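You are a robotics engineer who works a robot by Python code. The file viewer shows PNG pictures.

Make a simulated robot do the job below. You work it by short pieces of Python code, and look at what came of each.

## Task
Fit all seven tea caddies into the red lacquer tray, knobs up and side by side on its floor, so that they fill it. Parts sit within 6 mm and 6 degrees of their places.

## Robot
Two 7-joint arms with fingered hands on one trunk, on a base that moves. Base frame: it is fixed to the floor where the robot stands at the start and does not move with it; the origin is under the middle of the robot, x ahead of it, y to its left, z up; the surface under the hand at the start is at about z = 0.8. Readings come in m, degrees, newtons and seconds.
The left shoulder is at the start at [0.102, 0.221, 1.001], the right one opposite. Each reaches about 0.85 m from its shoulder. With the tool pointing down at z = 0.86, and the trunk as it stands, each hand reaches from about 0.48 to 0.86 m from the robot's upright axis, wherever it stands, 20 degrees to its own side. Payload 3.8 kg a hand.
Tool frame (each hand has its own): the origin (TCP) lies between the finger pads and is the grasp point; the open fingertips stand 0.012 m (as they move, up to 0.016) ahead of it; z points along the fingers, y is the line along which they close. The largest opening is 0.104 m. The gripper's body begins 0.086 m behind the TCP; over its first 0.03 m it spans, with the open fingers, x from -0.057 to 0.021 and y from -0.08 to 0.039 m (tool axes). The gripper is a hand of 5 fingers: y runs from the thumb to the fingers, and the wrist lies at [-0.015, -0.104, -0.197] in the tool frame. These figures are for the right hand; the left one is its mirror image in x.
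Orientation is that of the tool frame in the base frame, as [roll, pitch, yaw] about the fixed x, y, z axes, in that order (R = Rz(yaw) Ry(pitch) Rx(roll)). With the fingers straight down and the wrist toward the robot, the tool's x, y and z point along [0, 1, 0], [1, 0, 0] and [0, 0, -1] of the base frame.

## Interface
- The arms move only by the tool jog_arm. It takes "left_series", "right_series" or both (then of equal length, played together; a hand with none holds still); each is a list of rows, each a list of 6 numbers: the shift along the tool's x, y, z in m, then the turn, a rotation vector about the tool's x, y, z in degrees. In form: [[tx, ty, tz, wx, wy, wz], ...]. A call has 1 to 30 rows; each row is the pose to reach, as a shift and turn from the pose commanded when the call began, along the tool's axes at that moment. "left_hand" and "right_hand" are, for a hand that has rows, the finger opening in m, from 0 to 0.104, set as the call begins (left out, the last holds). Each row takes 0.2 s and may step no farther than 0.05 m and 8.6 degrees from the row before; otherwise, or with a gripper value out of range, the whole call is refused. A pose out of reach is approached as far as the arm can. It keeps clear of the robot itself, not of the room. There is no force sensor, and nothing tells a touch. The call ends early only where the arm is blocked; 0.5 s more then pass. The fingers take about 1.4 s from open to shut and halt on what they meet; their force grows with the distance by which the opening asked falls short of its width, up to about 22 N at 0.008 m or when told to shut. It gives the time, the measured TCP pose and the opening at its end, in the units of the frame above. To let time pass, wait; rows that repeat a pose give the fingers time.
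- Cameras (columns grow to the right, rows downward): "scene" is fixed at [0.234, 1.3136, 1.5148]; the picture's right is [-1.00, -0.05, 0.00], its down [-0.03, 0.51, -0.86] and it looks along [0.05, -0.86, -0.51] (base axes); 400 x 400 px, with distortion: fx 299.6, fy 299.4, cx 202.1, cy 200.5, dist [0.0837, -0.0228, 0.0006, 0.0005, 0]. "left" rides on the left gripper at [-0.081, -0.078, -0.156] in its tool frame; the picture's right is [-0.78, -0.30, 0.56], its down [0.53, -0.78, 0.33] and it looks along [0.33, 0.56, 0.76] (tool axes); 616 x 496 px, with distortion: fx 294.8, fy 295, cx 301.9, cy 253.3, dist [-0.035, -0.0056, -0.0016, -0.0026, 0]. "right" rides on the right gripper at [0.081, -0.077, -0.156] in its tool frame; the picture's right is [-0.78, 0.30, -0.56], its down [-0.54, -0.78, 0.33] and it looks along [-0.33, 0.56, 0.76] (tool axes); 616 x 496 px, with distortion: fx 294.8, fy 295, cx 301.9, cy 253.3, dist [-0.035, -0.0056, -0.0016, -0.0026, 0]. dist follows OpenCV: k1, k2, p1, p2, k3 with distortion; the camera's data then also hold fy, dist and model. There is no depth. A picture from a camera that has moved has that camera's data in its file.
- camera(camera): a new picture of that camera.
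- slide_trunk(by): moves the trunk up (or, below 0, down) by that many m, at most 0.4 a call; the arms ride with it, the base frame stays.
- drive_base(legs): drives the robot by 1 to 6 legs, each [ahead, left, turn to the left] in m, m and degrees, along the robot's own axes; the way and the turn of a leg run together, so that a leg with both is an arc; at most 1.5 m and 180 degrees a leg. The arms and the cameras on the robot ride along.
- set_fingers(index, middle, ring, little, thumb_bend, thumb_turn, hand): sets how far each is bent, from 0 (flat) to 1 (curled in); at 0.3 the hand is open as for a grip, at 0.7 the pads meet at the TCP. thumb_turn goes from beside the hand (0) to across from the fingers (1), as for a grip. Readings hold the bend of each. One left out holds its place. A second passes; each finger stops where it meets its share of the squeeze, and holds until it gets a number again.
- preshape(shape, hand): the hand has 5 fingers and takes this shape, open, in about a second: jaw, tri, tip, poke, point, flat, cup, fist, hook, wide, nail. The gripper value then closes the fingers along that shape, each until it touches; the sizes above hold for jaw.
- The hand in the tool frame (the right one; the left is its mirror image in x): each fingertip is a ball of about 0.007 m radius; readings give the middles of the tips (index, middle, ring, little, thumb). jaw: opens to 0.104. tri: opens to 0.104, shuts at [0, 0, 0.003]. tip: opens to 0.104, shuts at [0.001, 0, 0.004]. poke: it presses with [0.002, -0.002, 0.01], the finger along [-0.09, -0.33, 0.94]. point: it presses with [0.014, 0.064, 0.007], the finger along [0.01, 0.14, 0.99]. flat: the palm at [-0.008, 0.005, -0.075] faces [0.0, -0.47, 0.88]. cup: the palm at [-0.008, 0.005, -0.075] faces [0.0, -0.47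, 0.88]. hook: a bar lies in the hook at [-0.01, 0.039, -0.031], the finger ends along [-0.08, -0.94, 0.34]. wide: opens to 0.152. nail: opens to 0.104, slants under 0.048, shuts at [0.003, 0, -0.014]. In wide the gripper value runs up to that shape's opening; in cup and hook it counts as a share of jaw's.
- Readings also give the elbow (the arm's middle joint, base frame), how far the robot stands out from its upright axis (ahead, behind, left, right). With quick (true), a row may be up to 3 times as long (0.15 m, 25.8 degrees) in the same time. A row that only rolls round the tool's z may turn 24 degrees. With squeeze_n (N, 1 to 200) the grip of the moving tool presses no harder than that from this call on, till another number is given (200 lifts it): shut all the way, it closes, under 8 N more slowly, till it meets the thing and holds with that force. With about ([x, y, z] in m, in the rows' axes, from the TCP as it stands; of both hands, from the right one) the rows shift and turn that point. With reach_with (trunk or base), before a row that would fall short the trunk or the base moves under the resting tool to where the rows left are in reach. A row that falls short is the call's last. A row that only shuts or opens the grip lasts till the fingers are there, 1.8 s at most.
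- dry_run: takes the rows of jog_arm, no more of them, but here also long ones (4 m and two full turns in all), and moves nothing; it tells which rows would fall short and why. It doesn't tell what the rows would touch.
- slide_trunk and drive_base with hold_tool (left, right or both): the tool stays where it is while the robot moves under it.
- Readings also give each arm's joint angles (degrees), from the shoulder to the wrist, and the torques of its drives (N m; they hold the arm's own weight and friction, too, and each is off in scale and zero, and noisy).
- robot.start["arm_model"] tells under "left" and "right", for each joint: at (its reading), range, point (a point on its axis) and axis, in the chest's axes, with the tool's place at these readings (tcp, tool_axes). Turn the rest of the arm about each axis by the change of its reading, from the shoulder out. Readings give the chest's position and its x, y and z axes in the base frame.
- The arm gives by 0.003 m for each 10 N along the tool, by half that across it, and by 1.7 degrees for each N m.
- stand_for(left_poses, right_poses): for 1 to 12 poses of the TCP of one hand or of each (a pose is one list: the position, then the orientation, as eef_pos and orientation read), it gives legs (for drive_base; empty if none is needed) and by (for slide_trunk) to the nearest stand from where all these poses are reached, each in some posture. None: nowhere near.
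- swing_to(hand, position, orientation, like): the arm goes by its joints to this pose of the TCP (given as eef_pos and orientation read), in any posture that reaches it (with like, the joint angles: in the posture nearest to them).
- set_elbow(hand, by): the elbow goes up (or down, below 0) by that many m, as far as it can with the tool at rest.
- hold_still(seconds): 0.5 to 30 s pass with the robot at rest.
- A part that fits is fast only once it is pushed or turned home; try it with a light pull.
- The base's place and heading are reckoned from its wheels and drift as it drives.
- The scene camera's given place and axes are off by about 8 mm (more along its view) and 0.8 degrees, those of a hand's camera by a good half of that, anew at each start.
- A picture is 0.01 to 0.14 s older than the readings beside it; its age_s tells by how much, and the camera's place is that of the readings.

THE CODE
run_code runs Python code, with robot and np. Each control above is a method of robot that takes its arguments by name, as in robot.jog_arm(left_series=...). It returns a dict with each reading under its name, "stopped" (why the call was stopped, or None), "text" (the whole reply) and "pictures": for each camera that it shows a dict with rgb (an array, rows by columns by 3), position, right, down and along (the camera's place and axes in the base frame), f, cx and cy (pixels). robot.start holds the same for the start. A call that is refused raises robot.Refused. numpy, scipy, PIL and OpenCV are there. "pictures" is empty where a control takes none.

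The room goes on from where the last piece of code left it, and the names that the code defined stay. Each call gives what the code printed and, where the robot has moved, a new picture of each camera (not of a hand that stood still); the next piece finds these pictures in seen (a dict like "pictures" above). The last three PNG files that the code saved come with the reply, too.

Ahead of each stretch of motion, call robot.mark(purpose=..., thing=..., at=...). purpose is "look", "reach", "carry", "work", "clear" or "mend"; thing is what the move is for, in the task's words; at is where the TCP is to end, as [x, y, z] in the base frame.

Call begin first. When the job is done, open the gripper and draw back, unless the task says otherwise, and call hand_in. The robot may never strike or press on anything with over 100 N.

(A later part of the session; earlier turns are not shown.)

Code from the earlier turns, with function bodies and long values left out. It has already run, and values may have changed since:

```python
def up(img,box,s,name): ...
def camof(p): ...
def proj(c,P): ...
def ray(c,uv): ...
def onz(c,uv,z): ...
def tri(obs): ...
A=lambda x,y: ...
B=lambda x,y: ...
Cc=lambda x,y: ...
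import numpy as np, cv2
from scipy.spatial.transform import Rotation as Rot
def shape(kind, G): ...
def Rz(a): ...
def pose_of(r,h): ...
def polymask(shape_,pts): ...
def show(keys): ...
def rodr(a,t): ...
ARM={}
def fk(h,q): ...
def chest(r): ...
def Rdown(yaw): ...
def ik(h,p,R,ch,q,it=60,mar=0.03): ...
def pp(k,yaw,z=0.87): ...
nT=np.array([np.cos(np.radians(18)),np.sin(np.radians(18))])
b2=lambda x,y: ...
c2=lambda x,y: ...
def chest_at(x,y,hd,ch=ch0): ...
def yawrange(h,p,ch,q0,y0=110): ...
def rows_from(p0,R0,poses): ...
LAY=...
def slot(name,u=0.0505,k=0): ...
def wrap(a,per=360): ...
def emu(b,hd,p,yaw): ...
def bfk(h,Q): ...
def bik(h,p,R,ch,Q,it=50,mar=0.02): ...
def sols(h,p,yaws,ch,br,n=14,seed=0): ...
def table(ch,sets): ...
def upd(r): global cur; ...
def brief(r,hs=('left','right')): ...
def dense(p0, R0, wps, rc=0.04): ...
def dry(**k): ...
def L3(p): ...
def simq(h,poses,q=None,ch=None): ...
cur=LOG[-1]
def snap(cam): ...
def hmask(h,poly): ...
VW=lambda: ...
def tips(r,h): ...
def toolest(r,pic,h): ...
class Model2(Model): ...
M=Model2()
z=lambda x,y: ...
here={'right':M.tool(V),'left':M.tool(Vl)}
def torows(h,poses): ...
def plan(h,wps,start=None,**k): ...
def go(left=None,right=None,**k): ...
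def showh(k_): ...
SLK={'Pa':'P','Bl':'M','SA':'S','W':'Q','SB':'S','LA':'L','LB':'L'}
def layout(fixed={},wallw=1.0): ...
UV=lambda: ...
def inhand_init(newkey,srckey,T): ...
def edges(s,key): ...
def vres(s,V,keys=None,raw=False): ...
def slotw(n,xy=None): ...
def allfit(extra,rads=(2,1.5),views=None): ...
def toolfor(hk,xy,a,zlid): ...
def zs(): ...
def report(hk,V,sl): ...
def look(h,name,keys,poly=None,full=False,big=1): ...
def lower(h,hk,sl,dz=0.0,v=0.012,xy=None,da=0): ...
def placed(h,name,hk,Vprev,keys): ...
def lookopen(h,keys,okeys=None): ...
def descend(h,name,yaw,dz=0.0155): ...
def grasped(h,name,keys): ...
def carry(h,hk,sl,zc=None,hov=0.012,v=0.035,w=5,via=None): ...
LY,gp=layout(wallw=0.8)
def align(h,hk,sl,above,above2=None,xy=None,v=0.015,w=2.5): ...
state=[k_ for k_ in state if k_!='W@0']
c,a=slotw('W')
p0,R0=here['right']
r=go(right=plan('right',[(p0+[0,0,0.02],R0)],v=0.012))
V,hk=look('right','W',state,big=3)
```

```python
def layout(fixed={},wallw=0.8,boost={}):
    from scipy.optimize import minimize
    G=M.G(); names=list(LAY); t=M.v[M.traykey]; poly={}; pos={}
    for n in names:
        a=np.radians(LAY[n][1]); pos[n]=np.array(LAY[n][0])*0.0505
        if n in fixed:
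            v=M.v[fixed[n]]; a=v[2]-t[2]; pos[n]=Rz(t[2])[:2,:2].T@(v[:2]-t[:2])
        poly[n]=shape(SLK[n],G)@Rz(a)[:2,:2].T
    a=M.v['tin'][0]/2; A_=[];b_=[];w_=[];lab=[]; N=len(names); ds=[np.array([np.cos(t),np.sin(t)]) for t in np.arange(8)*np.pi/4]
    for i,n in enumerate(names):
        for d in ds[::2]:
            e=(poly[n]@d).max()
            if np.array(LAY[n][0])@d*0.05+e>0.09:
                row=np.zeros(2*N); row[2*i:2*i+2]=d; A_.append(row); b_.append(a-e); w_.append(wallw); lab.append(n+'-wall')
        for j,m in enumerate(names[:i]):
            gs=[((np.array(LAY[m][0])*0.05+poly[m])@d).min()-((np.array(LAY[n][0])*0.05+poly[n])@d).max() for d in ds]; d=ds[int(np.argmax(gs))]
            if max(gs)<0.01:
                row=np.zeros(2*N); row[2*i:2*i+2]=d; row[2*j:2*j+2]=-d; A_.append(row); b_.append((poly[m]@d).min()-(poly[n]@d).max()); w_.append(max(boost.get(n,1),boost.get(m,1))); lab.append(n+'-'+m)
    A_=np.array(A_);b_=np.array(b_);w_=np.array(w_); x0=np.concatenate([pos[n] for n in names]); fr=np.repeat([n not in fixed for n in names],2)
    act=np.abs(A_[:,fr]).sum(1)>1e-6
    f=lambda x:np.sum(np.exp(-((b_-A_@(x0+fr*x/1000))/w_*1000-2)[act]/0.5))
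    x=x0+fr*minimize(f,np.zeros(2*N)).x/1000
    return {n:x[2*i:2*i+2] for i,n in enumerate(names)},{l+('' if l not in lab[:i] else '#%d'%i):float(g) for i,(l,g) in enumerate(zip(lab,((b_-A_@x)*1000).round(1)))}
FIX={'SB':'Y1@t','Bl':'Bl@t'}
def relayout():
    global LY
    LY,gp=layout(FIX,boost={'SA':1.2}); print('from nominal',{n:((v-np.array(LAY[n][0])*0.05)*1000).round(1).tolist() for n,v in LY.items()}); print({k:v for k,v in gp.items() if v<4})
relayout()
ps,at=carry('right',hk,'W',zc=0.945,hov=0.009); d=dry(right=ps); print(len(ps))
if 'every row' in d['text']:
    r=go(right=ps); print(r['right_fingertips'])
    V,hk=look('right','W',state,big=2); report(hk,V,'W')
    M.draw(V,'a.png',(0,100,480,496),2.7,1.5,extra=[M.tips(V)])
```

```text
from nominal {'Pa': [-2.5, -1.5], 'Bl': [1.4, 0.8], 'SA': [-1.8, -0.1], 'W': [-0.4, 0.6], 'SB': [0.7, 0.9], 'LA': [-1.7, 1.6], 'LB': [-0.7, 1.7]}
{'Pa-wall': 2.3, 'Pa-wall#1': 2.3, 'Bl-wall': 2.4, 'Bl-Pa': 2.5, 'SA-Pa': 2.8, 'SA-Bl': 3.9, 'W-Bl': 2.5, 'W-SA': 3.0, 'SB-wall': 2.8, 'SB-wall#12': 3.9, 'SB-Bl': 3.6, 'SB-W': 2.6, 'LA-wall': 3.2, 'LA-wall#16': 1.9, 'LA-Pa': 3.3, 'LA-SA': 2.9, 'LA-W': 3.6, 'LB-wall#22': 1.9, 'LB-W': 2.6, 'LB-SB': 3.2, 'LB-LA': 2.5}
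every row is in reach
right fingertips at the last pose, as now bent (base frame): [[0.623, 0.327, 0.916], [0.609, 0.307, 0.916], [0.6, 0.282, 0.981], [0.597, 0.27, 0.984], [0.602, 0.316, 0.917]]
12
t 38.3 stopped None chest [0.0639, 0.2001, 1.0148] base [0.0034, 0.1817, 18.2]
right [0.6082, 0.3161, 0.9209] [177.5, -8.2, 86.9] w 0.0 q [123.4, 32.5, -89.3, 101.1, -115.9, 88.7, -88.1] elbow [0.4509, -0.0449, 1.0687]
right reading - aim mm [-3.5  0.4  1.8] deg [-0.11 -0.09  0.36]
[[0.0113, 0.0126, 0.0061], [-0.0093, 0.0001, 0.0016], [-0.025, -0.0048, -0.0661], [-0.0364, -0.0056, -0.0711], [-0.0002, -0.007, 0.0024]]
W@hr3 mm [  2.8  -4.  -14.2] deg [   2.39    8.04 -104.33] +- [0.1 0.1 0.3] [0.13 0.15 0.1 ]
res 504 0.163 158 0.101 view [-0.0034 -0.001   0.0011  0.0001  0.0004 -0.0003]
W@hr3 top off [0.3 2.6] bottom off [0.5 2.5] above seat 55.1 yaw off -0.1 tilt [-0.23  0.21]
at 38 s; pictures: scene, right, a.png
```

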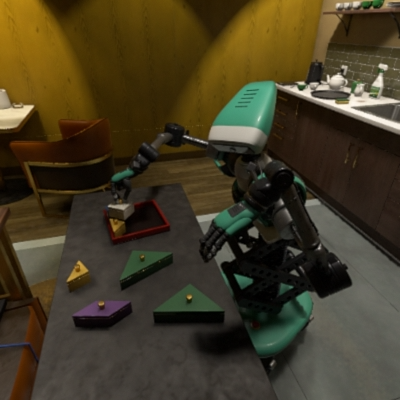

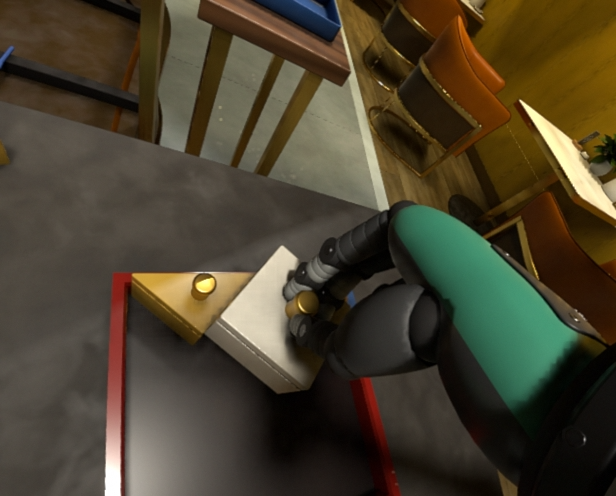

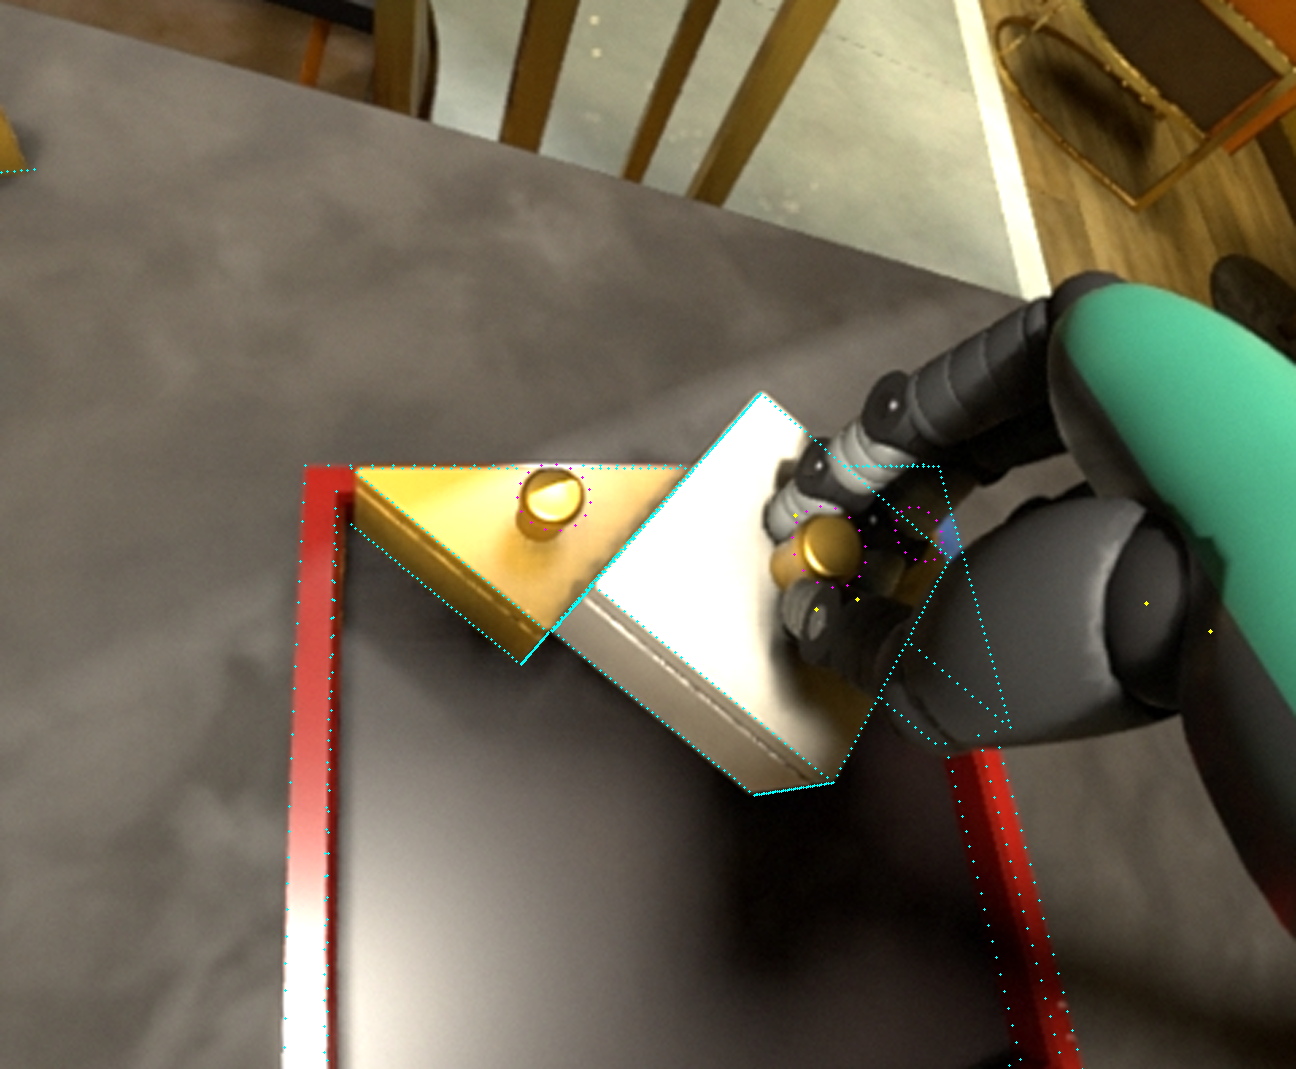

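```python
r=go(right=align('right',hk,'W',0.051,0.005,xy=LY['W']+[-0.0015,0],v=0.014,w=1.5)); print(r['right_fingertips'])
V,hk=look('right','W',state); report(hk,V,'W')
M.draw(V,'a.png',(0,100,480,496),2.7,1.5,extra=[M.tips(V)])
```

```text
t 39.8 stopped None chest [0.064, 0.2001, 1.0148] base [0.0034, 0.1818, 18.2]
right [0.6075, 0.3115, 0.8699] [177.9, -8.1, 86.9] w 0.0008 q [119.0, 34.0, -92.3, 104.1, -120.4, 85.5, -84.8] elbow [0.4503, -0.0491, 1.049]
right reading - aim mm [-2.8 -2.7 -0.4] deg [0.08 0.3  0.13]
[[0.0099, 0.0144, 0.0061], [-0.01, -0.0011, -0.0004], [-0.025, -0.0048, -0.0661], [-0.0364, -0.0056, -0.0711], [0.0009, -0.0077, 0.0019]]
W@hr4 mm [  2.7  -4.4 -14.2] deg [   3.1     7.29 -110.62] +- [0.1 0.1 0.3] [0.16 0.38 0.15]
res 516 0.095 126 0.053 view [ 0.     -0.0011 -0.0007 -0.001  -0.0001 -0.0002]
W@hr4 top off [-3.  -0.5] bottom off [-3.3  0.4] above seat 4.3 yaw off -6.32 tilt [ 0.38 -1.18]
at 40 s; pictures: scene, right, a.png
```

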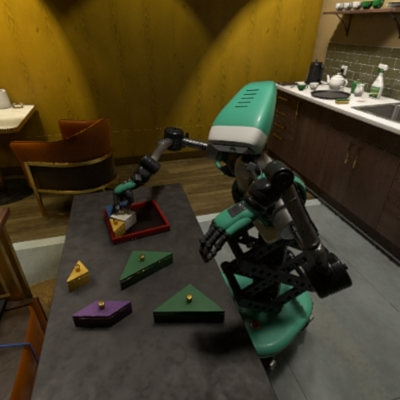

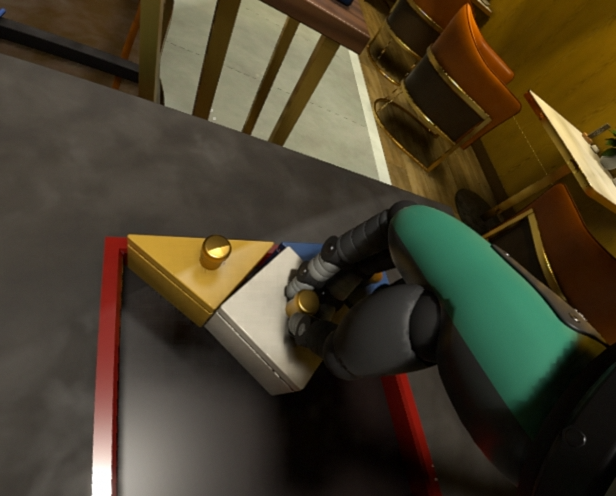

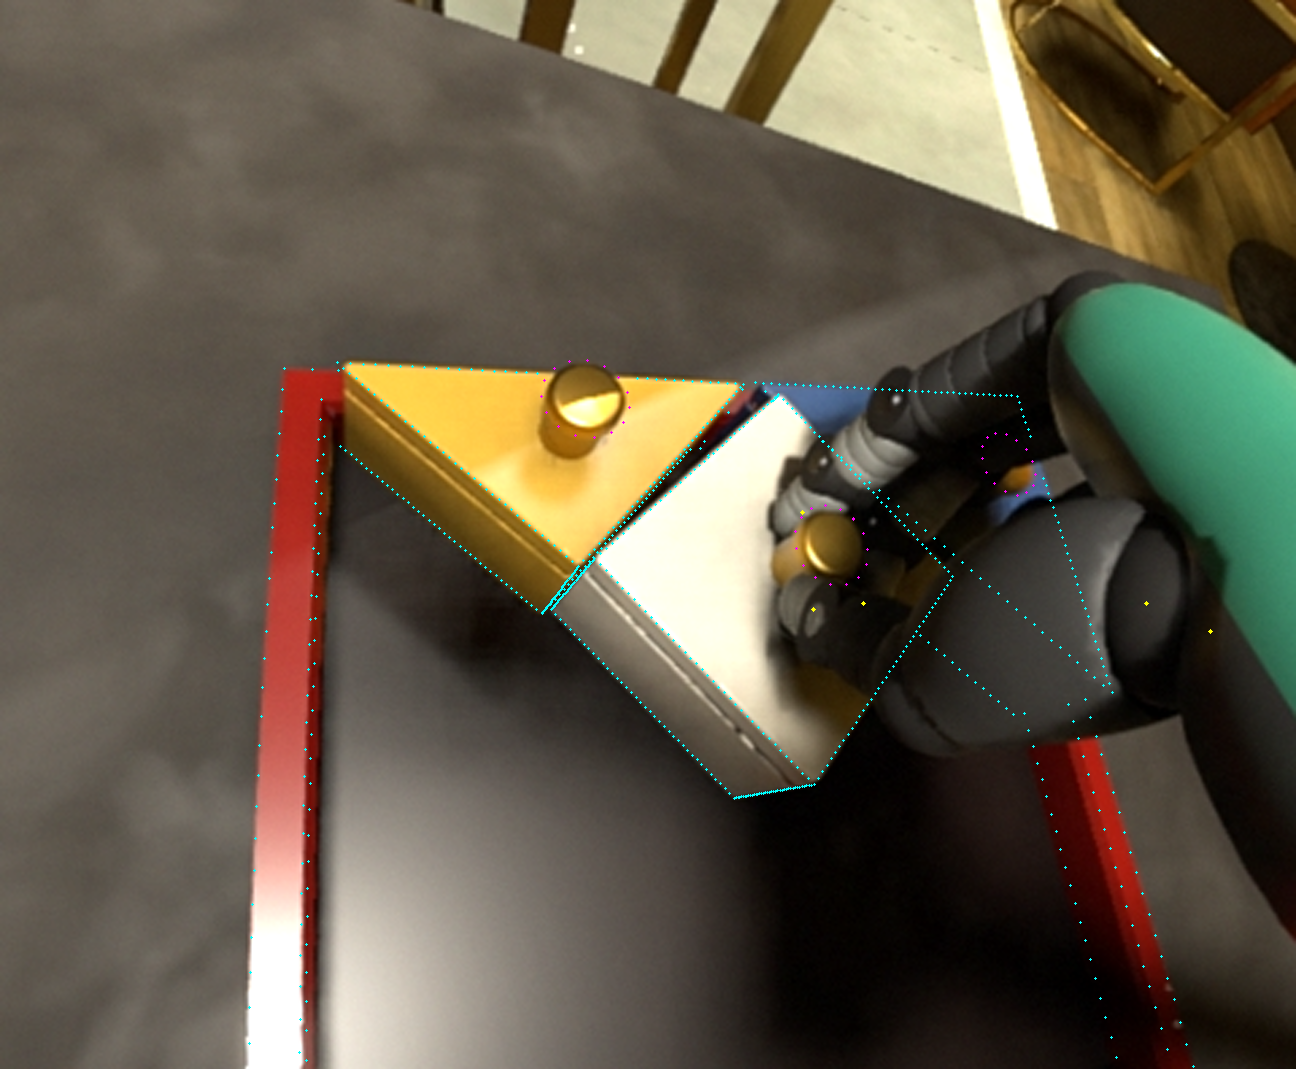

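```python
r=go(right=align('right',hk,'W',0.0025,0.0,v=0.004,w=2.5)); print(r['right_fingertips'])
V,hk=look('right','W',state); report(hk,V,'W')
M.draw(V,'a.png',(0,100,480,496),2.7,1.5,extra=[M.tips(V)])
```

```text
t 41.2 stopped None chest [0.0641, 0.2001, 1.0148] base [0.0034, 0.1818, 18.2]
right [0.61, 0.3148, 0.8665] [177.0, -7.4, 93.2] w 0.0008 q [118.5, 35.3, -92.5, 104.6, -121.2, 81.2, -90.5] elbow [0.4534, -0.056, 1.0415]
right reading - aim mm [-1.6  0.1  1.2] deg [0.11 0.12 0.09]
[[0.0099, 0.0144, 0.0061], [-0.01, -0.0011, -0.0004], [-0.025, -0.0048, -0.0661], [-0.0364, -0.0056, -0.0711], [0.0009, -0.0077, 0.0019]]
W@hr5 mm [  2.5  -4.5 -14.4] deg [   3.02    6.92 -111.14] +- [0.1 0.1 0.3] [0.17 0.41 0.16]
res 555 0.115 125 0.077 view [-0.0048 -0.      0.001   0.0009 -0.     -0.0016]
W@hr5 top off [1.8 1.6] bottom off [1.9 1.7] above seat -0.7 yaw off -0.5 tilt [-0.11 -0.18]
at 41 s; pictures: scene, right, a.png
```

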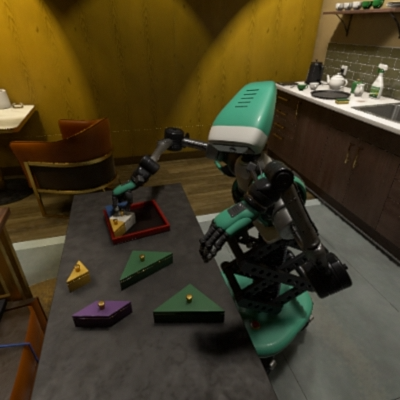

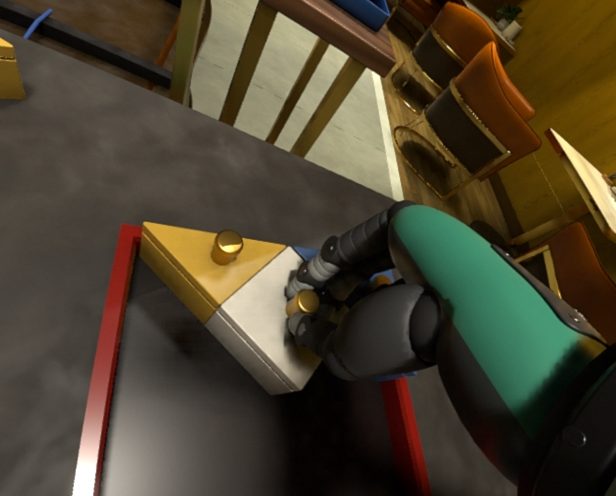

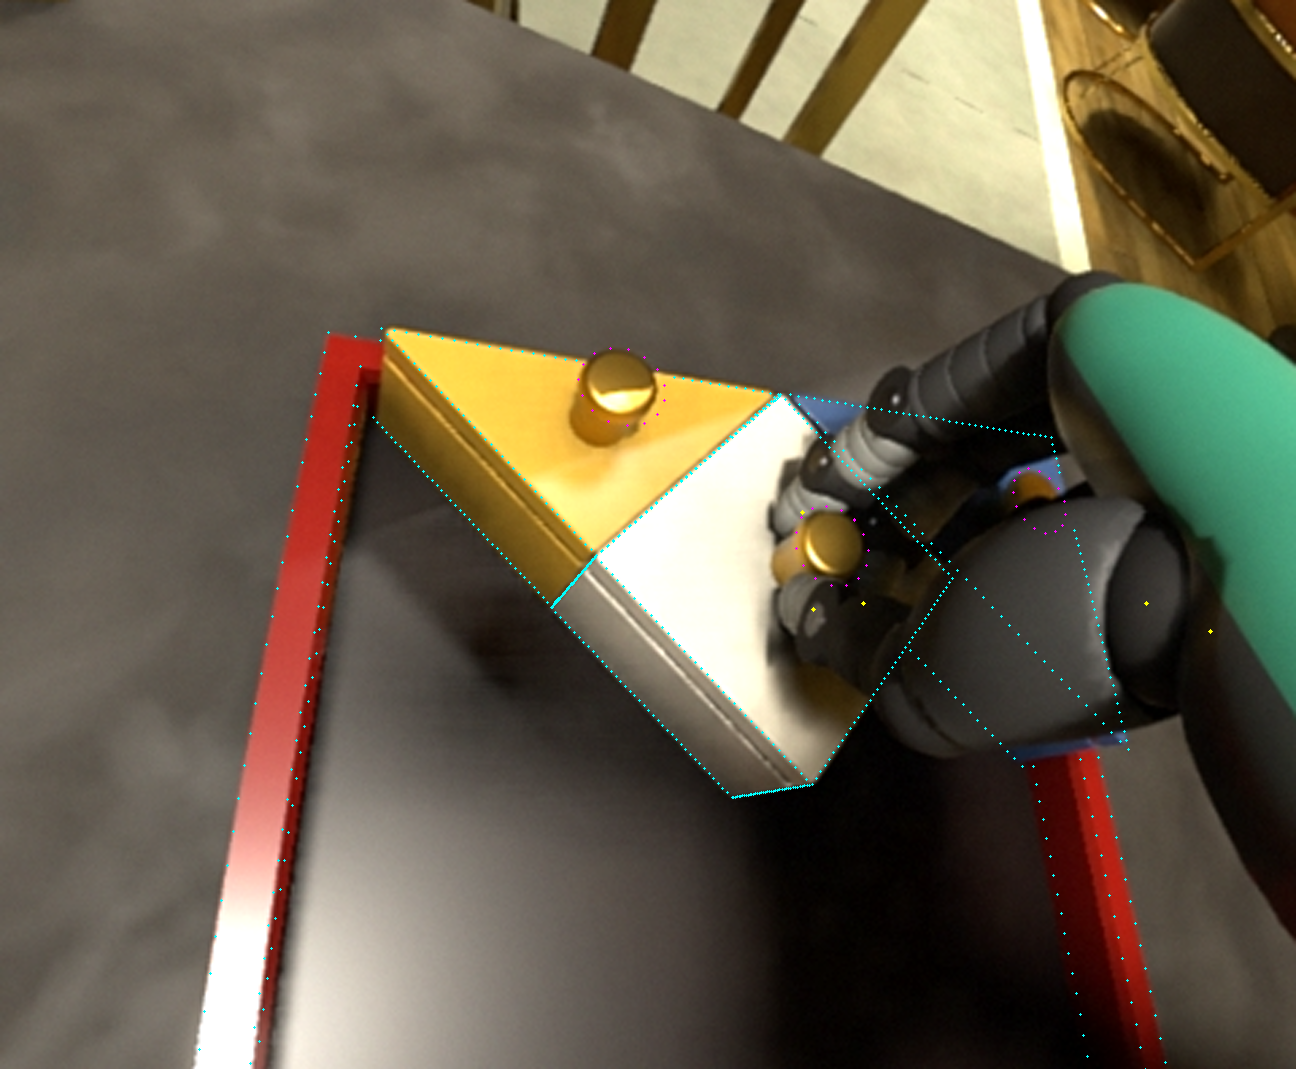

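```python
robot.mark(purpose='clear',thing='white square tea caddy',at=L3(here['right'][0]+[0,0,0.05]))
r=go(right=[here['right']],right_hand=0.034)
V=placed('right','W',hk,V,state); state=state+['W@t']; report('W@t',V,'W')
M.draw(V,'a.png',(0,100,480,496),2.7,1.5,extra=[M.tips(V)])
FIX['W']='W@t'; relayout()
# left sequence, simulated
seq=[('G2','LB',78),('G1','LA',32),('Pa','Pa',85),('Y2','SA',110)]
st=here['left']; q=None
for name,sl,yw in seq:
    k=M.v[name+'@0']; c,a=slotw(sl); d=wrap(np.degrees(a-k[2]),180 if name=='Pa' else 360)
    for lab,w_ in[('pick',[([k[0],k[1],0.93],Rdown(yw)),([k[0],k[1],0.86],Rdown(yw))]),('place',[([k[0],k[1],0.95],Rdown(yw)),([*c,0.95],Rdown(yw+d)),([*c,0.867],Rdown(yw+d))])]:
        ps=plan('left',w_,start=st); o,q=simq('left',ps,q); st=ps[-1]
        print(name,lab,round(d),all(x[0] for x in o),o[-1][1],o[-1][2],'n',round(o[-1][2][:2]@nT,2),'min z',min(x[2][2] for x in o))
# park candidates for the right hand
t,Rm=M.mount('right')
for pos,yw in[([0.64,-0.02,1.0],125),([0.62,0.0,1.02],135),([0.66,0.0,1.05],130)]:
    R=Rdown(yw); c=dict(R=Rm@R.T,t=np.array(pos)+R@t,K=V['c']['K'],d=V['c']['d'])
    print(pos,yw,proj(c,M.tray()['to']).round(0).tolist(),simq('right',plan('right',[(pos,R)]))[0][-1])
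```

```text
t 42.9 stopped None chest [0.0638, 0.2, 1.0149] base [0.0034, 0.1818, 18.2]
right [0.6104, 0.3158, 0.8678] [177.0, -7.5, 93.2] w 0.0402 q [118.6, 35.2, -92.4, 104.3, -121.1, 81.1, -90.7] elbow [0.4521, -0.0585, 1.0452]
right reading - aim mm [-2.1 -1.3  2.9] deg [0.37 0.08 0.06]
W@t top off [1.9 1.7] bottom off [1.9 1.7] above seat 0.0 yaw off -0.03 tilt [0. 0.]
from nominal {'Pa': [-2.3, -1.1], 'Bl': [1.4, 0.8], 'SA': [-0.3, 0.7], 'W': [1.5, 2.4], 'SB': [0.7, 0.9], 'LA': [-1.6, 1.4], 'LB': [-0.7, 1.7]}
{'Pa-wall': 2.5, 'Pa-wall#1': 2.6, 'Bl-wall': 2.4, 'Bl-Pa': 2.6, 'SA-Pa': 3.2, 'SA-Bl': 3.4, 'W-wall': 2.6, 'W-Bl': 2.4, 'SB-wall': 2.8, 'SB-wall#12': 3.9, 'SB-Bl': 3.6, 'SB-W': -0.0, 'LA-wall': 3.4, 'LA-wall#16': 2.0, 'LA-Pa': 3.0, 'LA-SA': 3.2, 'LB-wall#22': 1.9, 'LB-SA': 3.4, 'LB-W': 2.7, 'LB-SB': 3.2, 'LB-LA': 2.5}
G2 pick 24 True [  3.  65.  42. 113.  89. -87. -20.] [-0.061  0.679  0.895] n 0.15 min z 0.895
G2 place 24 False [-58. 147.  86. 110.  66. -77.  75.] [0.231 0.628 1.06 ] n 0.41 min z 0.895
G1 pick 74 False [-66. 118.  92.  91. 120. -71. -49.] [0.112 0.703 1.018] n 0.32 min z 1.018
G1 place 74 False [-44. 147.  75. 117.  74. -76.  99.] [0.212 0.623 1.115] n 0.39 min z 1.019
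Pa pick 25 False [-66. 121.  92.  67. 100. -61. -17.] [0.126 0.699 1.019] n 0.34 min z 1.019
Pa place 25 False [-66. 147.  97. 106.  61. -91.  99.] [0.236 0.63  1.029] n 0.42 min z 1.02
Y2 pick -65 False [-66. 147.  90.  61.  73. -63.  34.] [0.236 0.63  1.027] n 0.42 min z 1.027
Y2 place -65 False [-60. 147.  85. 100.  95. -46.   7.] [0.233 0.629 1.05 ] n 0.42 min z 1.026
[0.64, -0.02, 1.0] 125 [[30.0, -9.0], [-128.0, 89.0], [15.0, 236.0], [179.0, 123.0]] (False, array([ 102.,   78.,  -49.,  101.,  -90.,   87., -172.]), array([ 0.334, -0.241,  1.011]))
[0.62, 0.0, 1.02] 135 [[121.0, 31.0], [-71.0, 67.0], [79.0, 235.0], [227.0, 154.0]] (False, array([  92.,   72.,  -32.,  104.,  -90.,   95., -172.]), array([ 0.355, -0.225,  0.996]))
[0.66, 0.0, 1.05] 130 [[55.0, 39.0], [-134.0, 108.0], [20.0, 265.0], [179.0, 162.0]] (False, array([ 116.,   70.,  -57.,   93.,  -90.,   92., -172.]), array([ 0.366, -0.213,  1.033]))
at 43 s; pictures: scene, right, a.png
```

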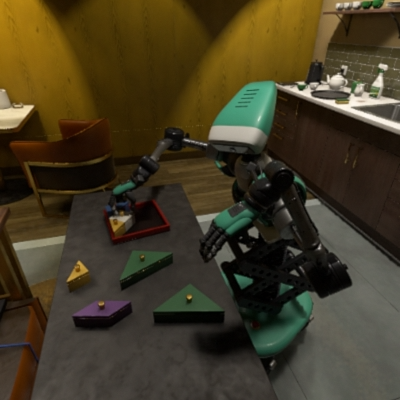

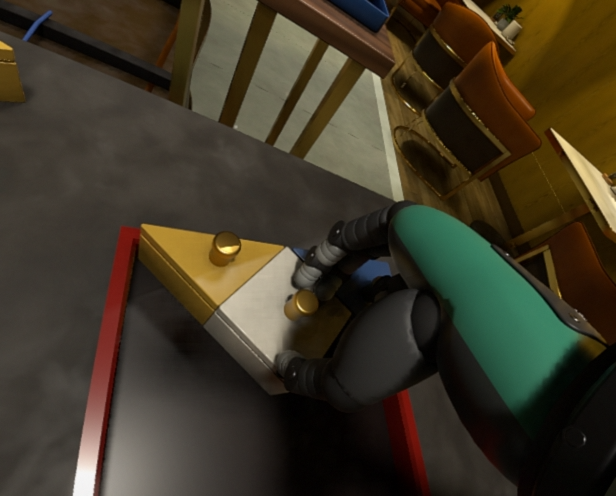

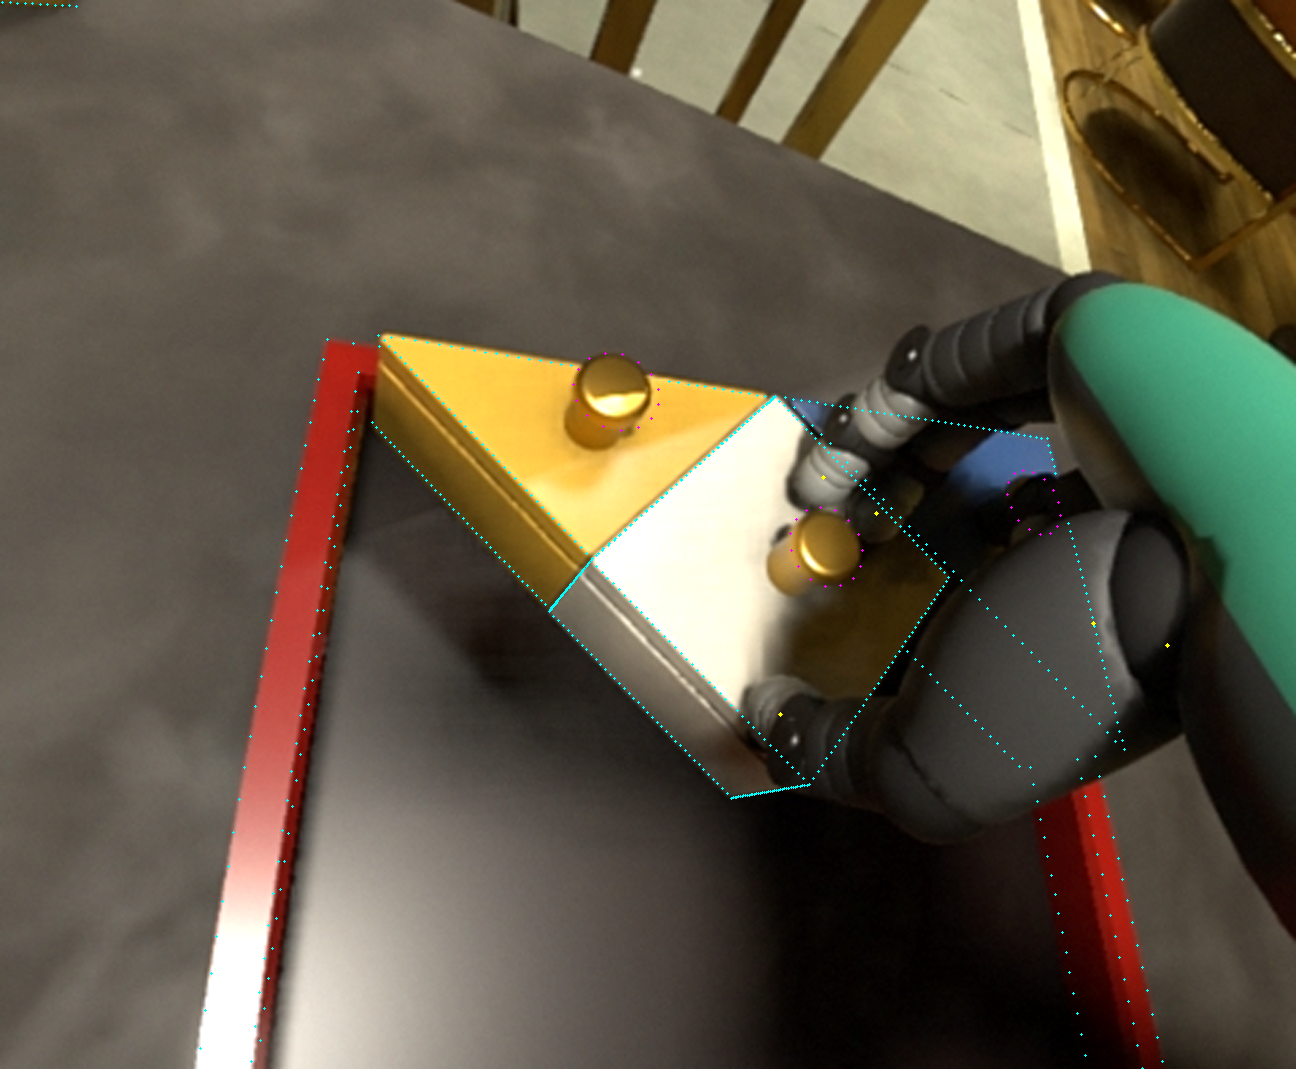

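```python
chN=chest(cur)
def simseq(q,st,seq,verbose=True,first=True):
    res=[]
    for name,sl,yw in seq:
        k=M.v[name+'@0']; c,a=slotw(sl); d=wrap(np.degrees(a-k[2]),180 if name=='Pa' else 360)
        for lab,w_ in[('pick',[([st[0][0],st[0][1],0.93],st[1]),([k[0],k[1],0.93],Rdown(yw)),([k[0],k[1],0.86],Rdown(yw))]),('place',[([k[0],k[1],0.95],Rdown(yw)),([*c,0.95],Rdown(yw+d)),([*c,0.867],Rdown(yw+d))])]:
            ps=plan('left',w_,start=st); o,q=simq('left',ps,q,chN); st=ps[-1]
            zmin=min([x[2][2] for x in o if x[2][:2]@nT>0.3]+[9]); lim=np.degrees(ARM['left']['lim']); mg=min(np.minimum(x[1]-lim[:,0],lim[:,1]-x[1]).min() for x in o)
            res.append((all(x[0] for x in o),zmin,mg))
            if verbose: print('  ',name,lab,res[-1],o[-1][1],o[-1][2])
    return res
for first,yw,sq in[('G2',78,seq),('G1',32,[seq[1],seq[0]]+seq[2:])]:
    k=M.v[first+'@0']; pH=np.array([k[0],k[1],0.91])
    rng=np.random.default_rng(1); Q=np.radians([[q1,70,80-q1*1.2,110,90,-90,0] for q1 in range(0,170,15)])
    Q,ok,P=bik('left',np.tile(pH,(len(Q),1)),np.tile(Rdown(yw),(len(Q),1,1)),chN,Q,80)
    print(first)
    for q,o,p_ in zip(Q,ok,P):
        if o:
            rs=simseq(q,(pH,Rdown(yw)),sq,False); print(np.degrees(q).round(0),p_[3].round(3),all(x[0] for x in rs),min(x[1] for x in rs),min(x[2] for x in rs))
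```

```text
G2
[-10.  75.  56. 111.  99. -84. -18.] [-0.069  0.693  0.95 ] False 1.018 0.0
[  6.  71.  44. 111.  94. -89. -17.] [-0.053  0.692  0.925] False 1.018 0.0
[ 21.  65.  36. 111.  88. -97. -17.] [-0.027  0.688  0.893] False 1.018 0.0
[  29.   59.   32.  111.   83. -103.  -18.] [-0.004  0.683  0.872] True 0.907 3.0
[  27.   61.   33.  111.   84. -101.  -17.] [-0.011  0.684  0.878] True 0.911 3.0
[  25.   62.   34.  111.   86. -100.  -17.] [-0.016  0.686  0.883] True 0.912 4.0
[ 65. 112. -39. 111. 124. -59. -28.] [-0.103  0.67   1.083] False 1.018 0.0
[ 84. 106. -52. 111. 115. -66. -24.] [-0.1    0.681  1.043] True 0.936 9.0
[105. 103. -69. 111. 110. -71. -21.] [-0.095  0.687  1.015] True 0.973 18.0
[125. 102. -86. 111. 107. -75. -20.] [-0.089  0.69   0.995] True 1.004 21.0
[ 145.  102. -103.  111.  103.  -78.  -19.] [-0.082  0.692  0.977] True 1.03 18.0
[ 165.  104. -120.  111.  100.  -83.  -18.] [-0.072  0.693  0.956] True 1.052 4.0
G1
[-25. 128.  43.  89. 149. -63. -61.] [0.108 0.675 1.13 ] False 1.019 0.0
[-20. 132.  35.  89. 156. -61. -66.] [0.11  0.664 1.148] False 1.019 0.0
[ 83.  47. -34.  89.  96. -98. -40.] [0.159 0.676 0.931] True 0.911 4.0
[ 83.  47. -34.  89.  96. -97. -40.] [0.157 0.677 0.933] True 0.913 4.0
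[ 82.  46. -32.  89.  95. -98. -40.] [0.161 0.674 0.928] True 0.908 3.0
[ 81.  46. -31.  89.  94. -99. -40.] [0.162 0.673 0.925] True 0.905 2.0
[ 86.  50. -39.  89.  99. -95. -40.] [0.151 0.683 0.944] True 0.925 6.0
[ 94.  55. -52.  89. 106. -88. -42.] [0.138 0.694 0.973] True 0.956 13.0
[106.  58. -68.  89. 114. -82. -44.] [0.126 0.699 1.003] True 0.988 13.0
[118.  60. -85.  89. 121. -77. -46.] [0.118 0.7   1.032] True 1.016 13.0
[ 129.   60. -100.   89.  128.  -73.  -50.] [0.113 0.698 1.058] True 1.043 1.0
[ 140.   58. -114.   89.  134.  -69.  -53.] [0.109 0.693 1.083] True 1.065 0.0
at 43 s; pictures: none, as the robot has not moved
```

```python
q0=np.radians(cur['left_joint angles']); k=M.v['G2@0']
for yw in(70,):
    pH=np.array([k[0],k[1],0.925])
    Q,ok,P=bik('left',pH[None],Rdown(yw)[None],chN,np.radians([[118,100,-80,111,107,-75,-25]]),80); qG=Q[0]; print(np.degrees(qG).round(0),ok,P[0,3])
    for f in np.linspace(0,1,6):
        x,R,Pj,_=fk('left',q0+f*(qG-q0)); print((chN[1]@x+chN[0]).round(3),(chN[1]@Pj[3]+chN[0]).round(3),Rot.from_matrix(chN[1]@R).as_euler('xyz',degrees=True).round(0))
    simseq(qG,(pH,Rdown(yw)),[('G2','LB',yw)]+seq[1:])
for pos,yw in[([0.56,-0.04,1.05],110),([0.54,-0.06,1.08],112),([0.58,-0.03,1.02],108)]:
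    R=Rdown(yw); c=dict(R=Rm@R.T,t=np.array(pos)+R@t,K=V['c']['K'],d=V['c']['d'])
    p0,R0=here['right']
    ps=plan('right',[([p0[0],p0[1],0.94],R0,0.04),(pos,R)],v=0.045)
    print(pos,yw,proj(c,M.tray()['to']).round(0).tolist(),simq('right',ps)[0][-1]); dry(right=ps)
```

```text
[119.  99. -79. 106. 113. -78. -29.] [ True] [-0.078   0.6943  1.0044]
[0.211 0.719 1.035] [-0.052  0.697  0.944] [-180.    0.  108.]
[0.269 0.691 1.032] [-0.027  0.708  0.97 ] [-178.   -4.   91.]
[0.303 0.676 1.021] [-0.021  0.711  0.998] [-175.   -7.   79.]
[0.317 0.682 1.   ] [-0.033  0.708  1.017] [-174.   -7.   72.]
[0.316 0.705 0.969] [-0.055  0.702  1.02 ] [-175.   -4.   70.]
[0.311 0.728 0.925] [-0.078  0.694  1.004] [-180.   -0.   70.]
   G2 pick (True, 9, np.float64(34.0)) [115. 103. -86. 110. 112. -68. -33.] [-0.094  0.688  1.   ]
   G2 place (True, np.float64(1.043), np.float64(23.0)) [118.  32. -89. 108.  66. -76.  65.] [0.237 0.627 1.043]
   G1 pick (True, np.float64(0.996), np.float64(34.0)) [104.  61. -75.  91. 115. -75. -47.] [0.115 0.703 0.996]
   G1 place (True, np.float64(0.996), np.float64(26.0)) [125.  15. -94. 107.  68. -86.  91.] [0.28  0.555 1.081]
   Pa pick (True, np.float64(1.016), np.float64(26.0)) [113.  59. -86.  67.  99. -62. -17.] [0.127 0.699 1.016]
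   Pa place (True, np.float64(1.016), np.float64(21.0)) [125.  -1. -97.  82.  70. -83.  88.] [0.308 0.474 1.082]
   Y2 pick (True, np.float64(1.038), np.float64(22.0)) [117.  32. -95.  60.  77. -61.  34.] [0.237 0.628 1.038]
   Y2 place (True, np.float64(1.03), np.float64(40.0)) [114.  19. -87.  84.  92. -59.   3.] [0.282 0.572 1.03 ]
[0.56, -0.04, 1.05] 110 [[-15.0, 14.0], [-150.0, 138.0], [61.0, 241.0], [155.0, 115.0]] (True, array([ 137.,   87.,  -74.,  112.,  -87.,   96., -156.]), array([ 0.291, -0.264,  1.03 ]))
every row is in reach
right fingertips at the last pose, as now bent (base frame): [[0.579, -0.026, 1.044], [0.585, -0.043, 1.044], [0.562, -0.068, 1.103], [0.564, -0.079, 1.111], [0.531, -0.053, 1.045]]
[0.54, -0.06, 1.08] 112 [[12.0, 21.0], [-127.0, 122.0], [74.0, 225.0], [162.0, 117.0]] (True, array([ 140.,   87.,  -71.,  109.,  -84.,  102., -160.]), array([ 0.288, -0.265,  1.033]))
every row is in reach
right fingertips at the last pose, as now bent (base frame): [[0.558, -0.045, 1.074], [0.565, -0.062, 1.074], [0.543, -0.088, 1.133], [0.546, -0.099, 1.141], [0.511, -0.074, 1.075]]
[0.58, -0.03, 1.02] 108 [[-48.0, 3.0], [-123.0, 162.0], [39.0, 253.0], [142.0, 109.0]] (True, array([ 134.,   87.,  -77.,  113.,  -90.,   91., -154.]), array([ 0.293, -0.263,  1.026]))
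every row is in reach
right fingertips at the last pose, as now bent (base frame): [[0.6, -0.016, 1.014], [0.605, -0.033, 1.014], [0.581, -0.058, 1.073], [0.583, -0.069, 1.081], [0.55, -0.042, 1.015]]
at 43 s; pictures: scene
```

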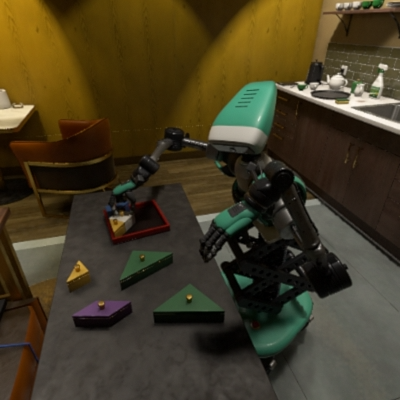

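```python
pos=np.array([0.58,0.0,1.0]); R=Rot.from_rotvec(np.radians(25)*np.r_[nT,0]).as_matrix()@Rdown(103)
c=dict(R=Rm@R.T,t=pos+R@t,K=V['c']['K'],d=V['c']['d']); p0,R0=here['right']
ps=plan('right',[([p0[0],p0[1],0.94],R0,0.04),(pos,R)],v=0.045)
print(proj(c,M.tray()['to']).round(0).tolist(),c['t'],simq('right',ps)[0][-1]); d=dry(right=ps)
if 'every row' in d['text']:
    robot.mark(purpose='clear',thing='white square tea caddy',at=L3(pos))
    r=go(right=ps); print(r['right_fingertips'])
    VR=lookopen('right',state); here['right']=M.tool(VR)
    M.draw(VR,'b.png',(0,0,400,300),3,1.5)
```

```text
[[39.0, 158.0], [-61.0, 300.0], [141.0, 330.0], [193.0, 183.0]] [ 0.5115 -0.0032  1.174 ] (True, array([ 125.,   93.,  -75.,  111.,  -75.,   77., -145.]), array([ 0.269, -0.274,  1.013]))
every row is in reach
right fingertips at the last pose, as now bent (base frame): [[0.601, 0.013, 0.998], [0.604, -0.003, 0.99], [0.585, -0.048, 1.038], [0.587, -0.061, 1.041], [0.549, -0.008, 0.997]]
t 45.9 stopped None chest [0.0648, 0.2008, 1.0125] base [0.0034, 0.1818, 18.2]
right [0.5809, -0.0021, 0.9988] [-177.9, -24.8, 102.7] w 0.0334 q [122.3, 93.7, -72.2, 111.5, -75.1, 77.3, -145.5] elbow [0.2649, -0.2768, 1.0095]
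right reading - aim mm [ 0.9 -2.1 -1.2] deg [-0.05 -0.22  0.12]
[[0.009, 0.0243, 0.0035], [-0.0088, 0.0244, 0.0039], [-0.0252, -0.0068, -0.0548], [-0.0361, -0.0078, -0.0619], [-0.0003, -0.025, 0.0033]]
view [ 0.001   0.0009  0.0005 -0.0004 -0.0015 -0.0004]
at 46 s; pictures: scene, right, b.png
```

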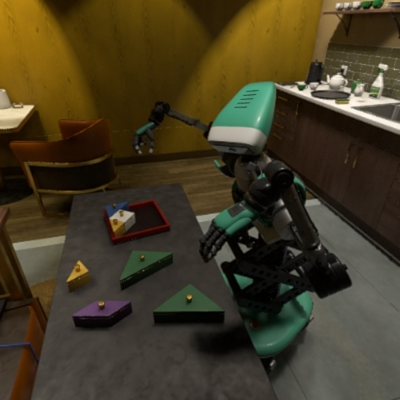

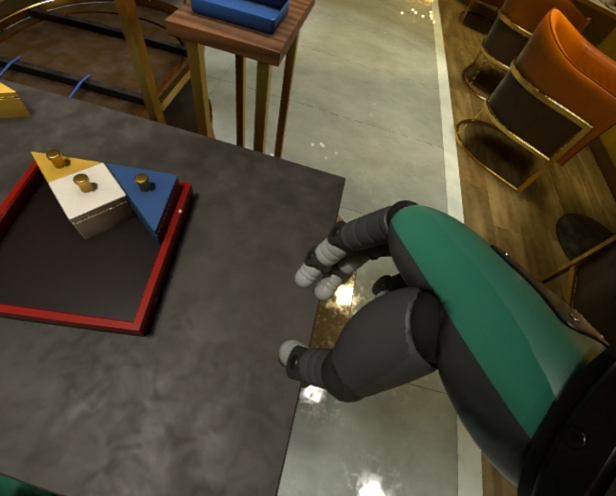

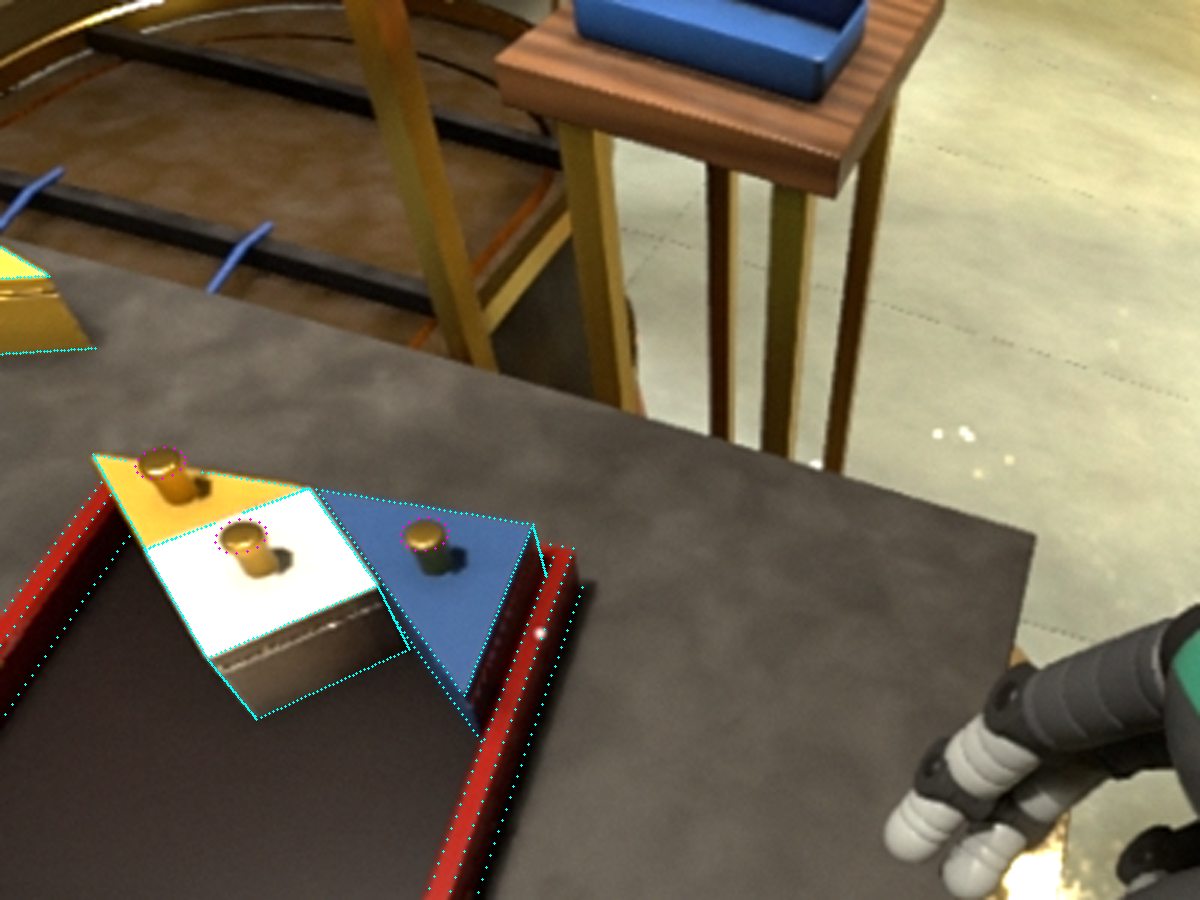

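```python
k=M.v['G2@0']
robot.mark(purpose='reach',thing='big green tea caddy (near left)',at=L3([k[0],k[1],0.861]))
r=upd(robot.preshape(shape='tip',hand='left')); print(r['left_fingertips'],r['left_bend'])
r=upd(robot.swing_to(hand='left',position=L3([k[0]-0.001,k[1]-0.001,0.915]),orientation=[180,0,70],like=[float(x) for x in np.degrees(qG).round(1)])); brief(r)
_,pl=snap('left'); up(pl['rgb'],(180,160,420,440),5,'a.png'); print(r['left_fingertips'])
```

```text
[[-0.0002, 0.0578, 0.0029], [0.0089, -0.0043, -0.0425], [0.0266, -0.008, -0.0508], [0.0367, -0.0091, -0.0541], [0.0002, -0.0594, 0.0021]] [0.31, 0.9, 0.93, 0.92, 0.33, 0.97]
t 51.1 stopped None chest [0.0652, 0.2015, 1.0126] base [0.0034, 0.1818, 18.2]
left [0.3114, 0.7274, 0.9148] [-179.9, -0.3, 69.8] w 0.0979 q [111.9, 100.4, -73.4, 107.6, 113.6, -76.2, -29.6] elbow [-0.0821, 0.6954, 1.0042]
right [0.5816, -0.0016, 0.9996] [-177.9, -24.7, 102.6] w 0.0334 q [126.0, 93.3, -75.3, 111.2, -75.3, 77.9, -145.3] elbow [0.2683, -0.2729, 1.008]
[[-0.0002, 0.0578, 0.0029], [0.0088, -0.0031, -0.0474], [0.0255, -0.007, -0.055], [0.0369, -0.0097, -0.0616], [0.0003, -0.0601, 0.0021]]
at 52 s; pictures: scene, left, a.png
```

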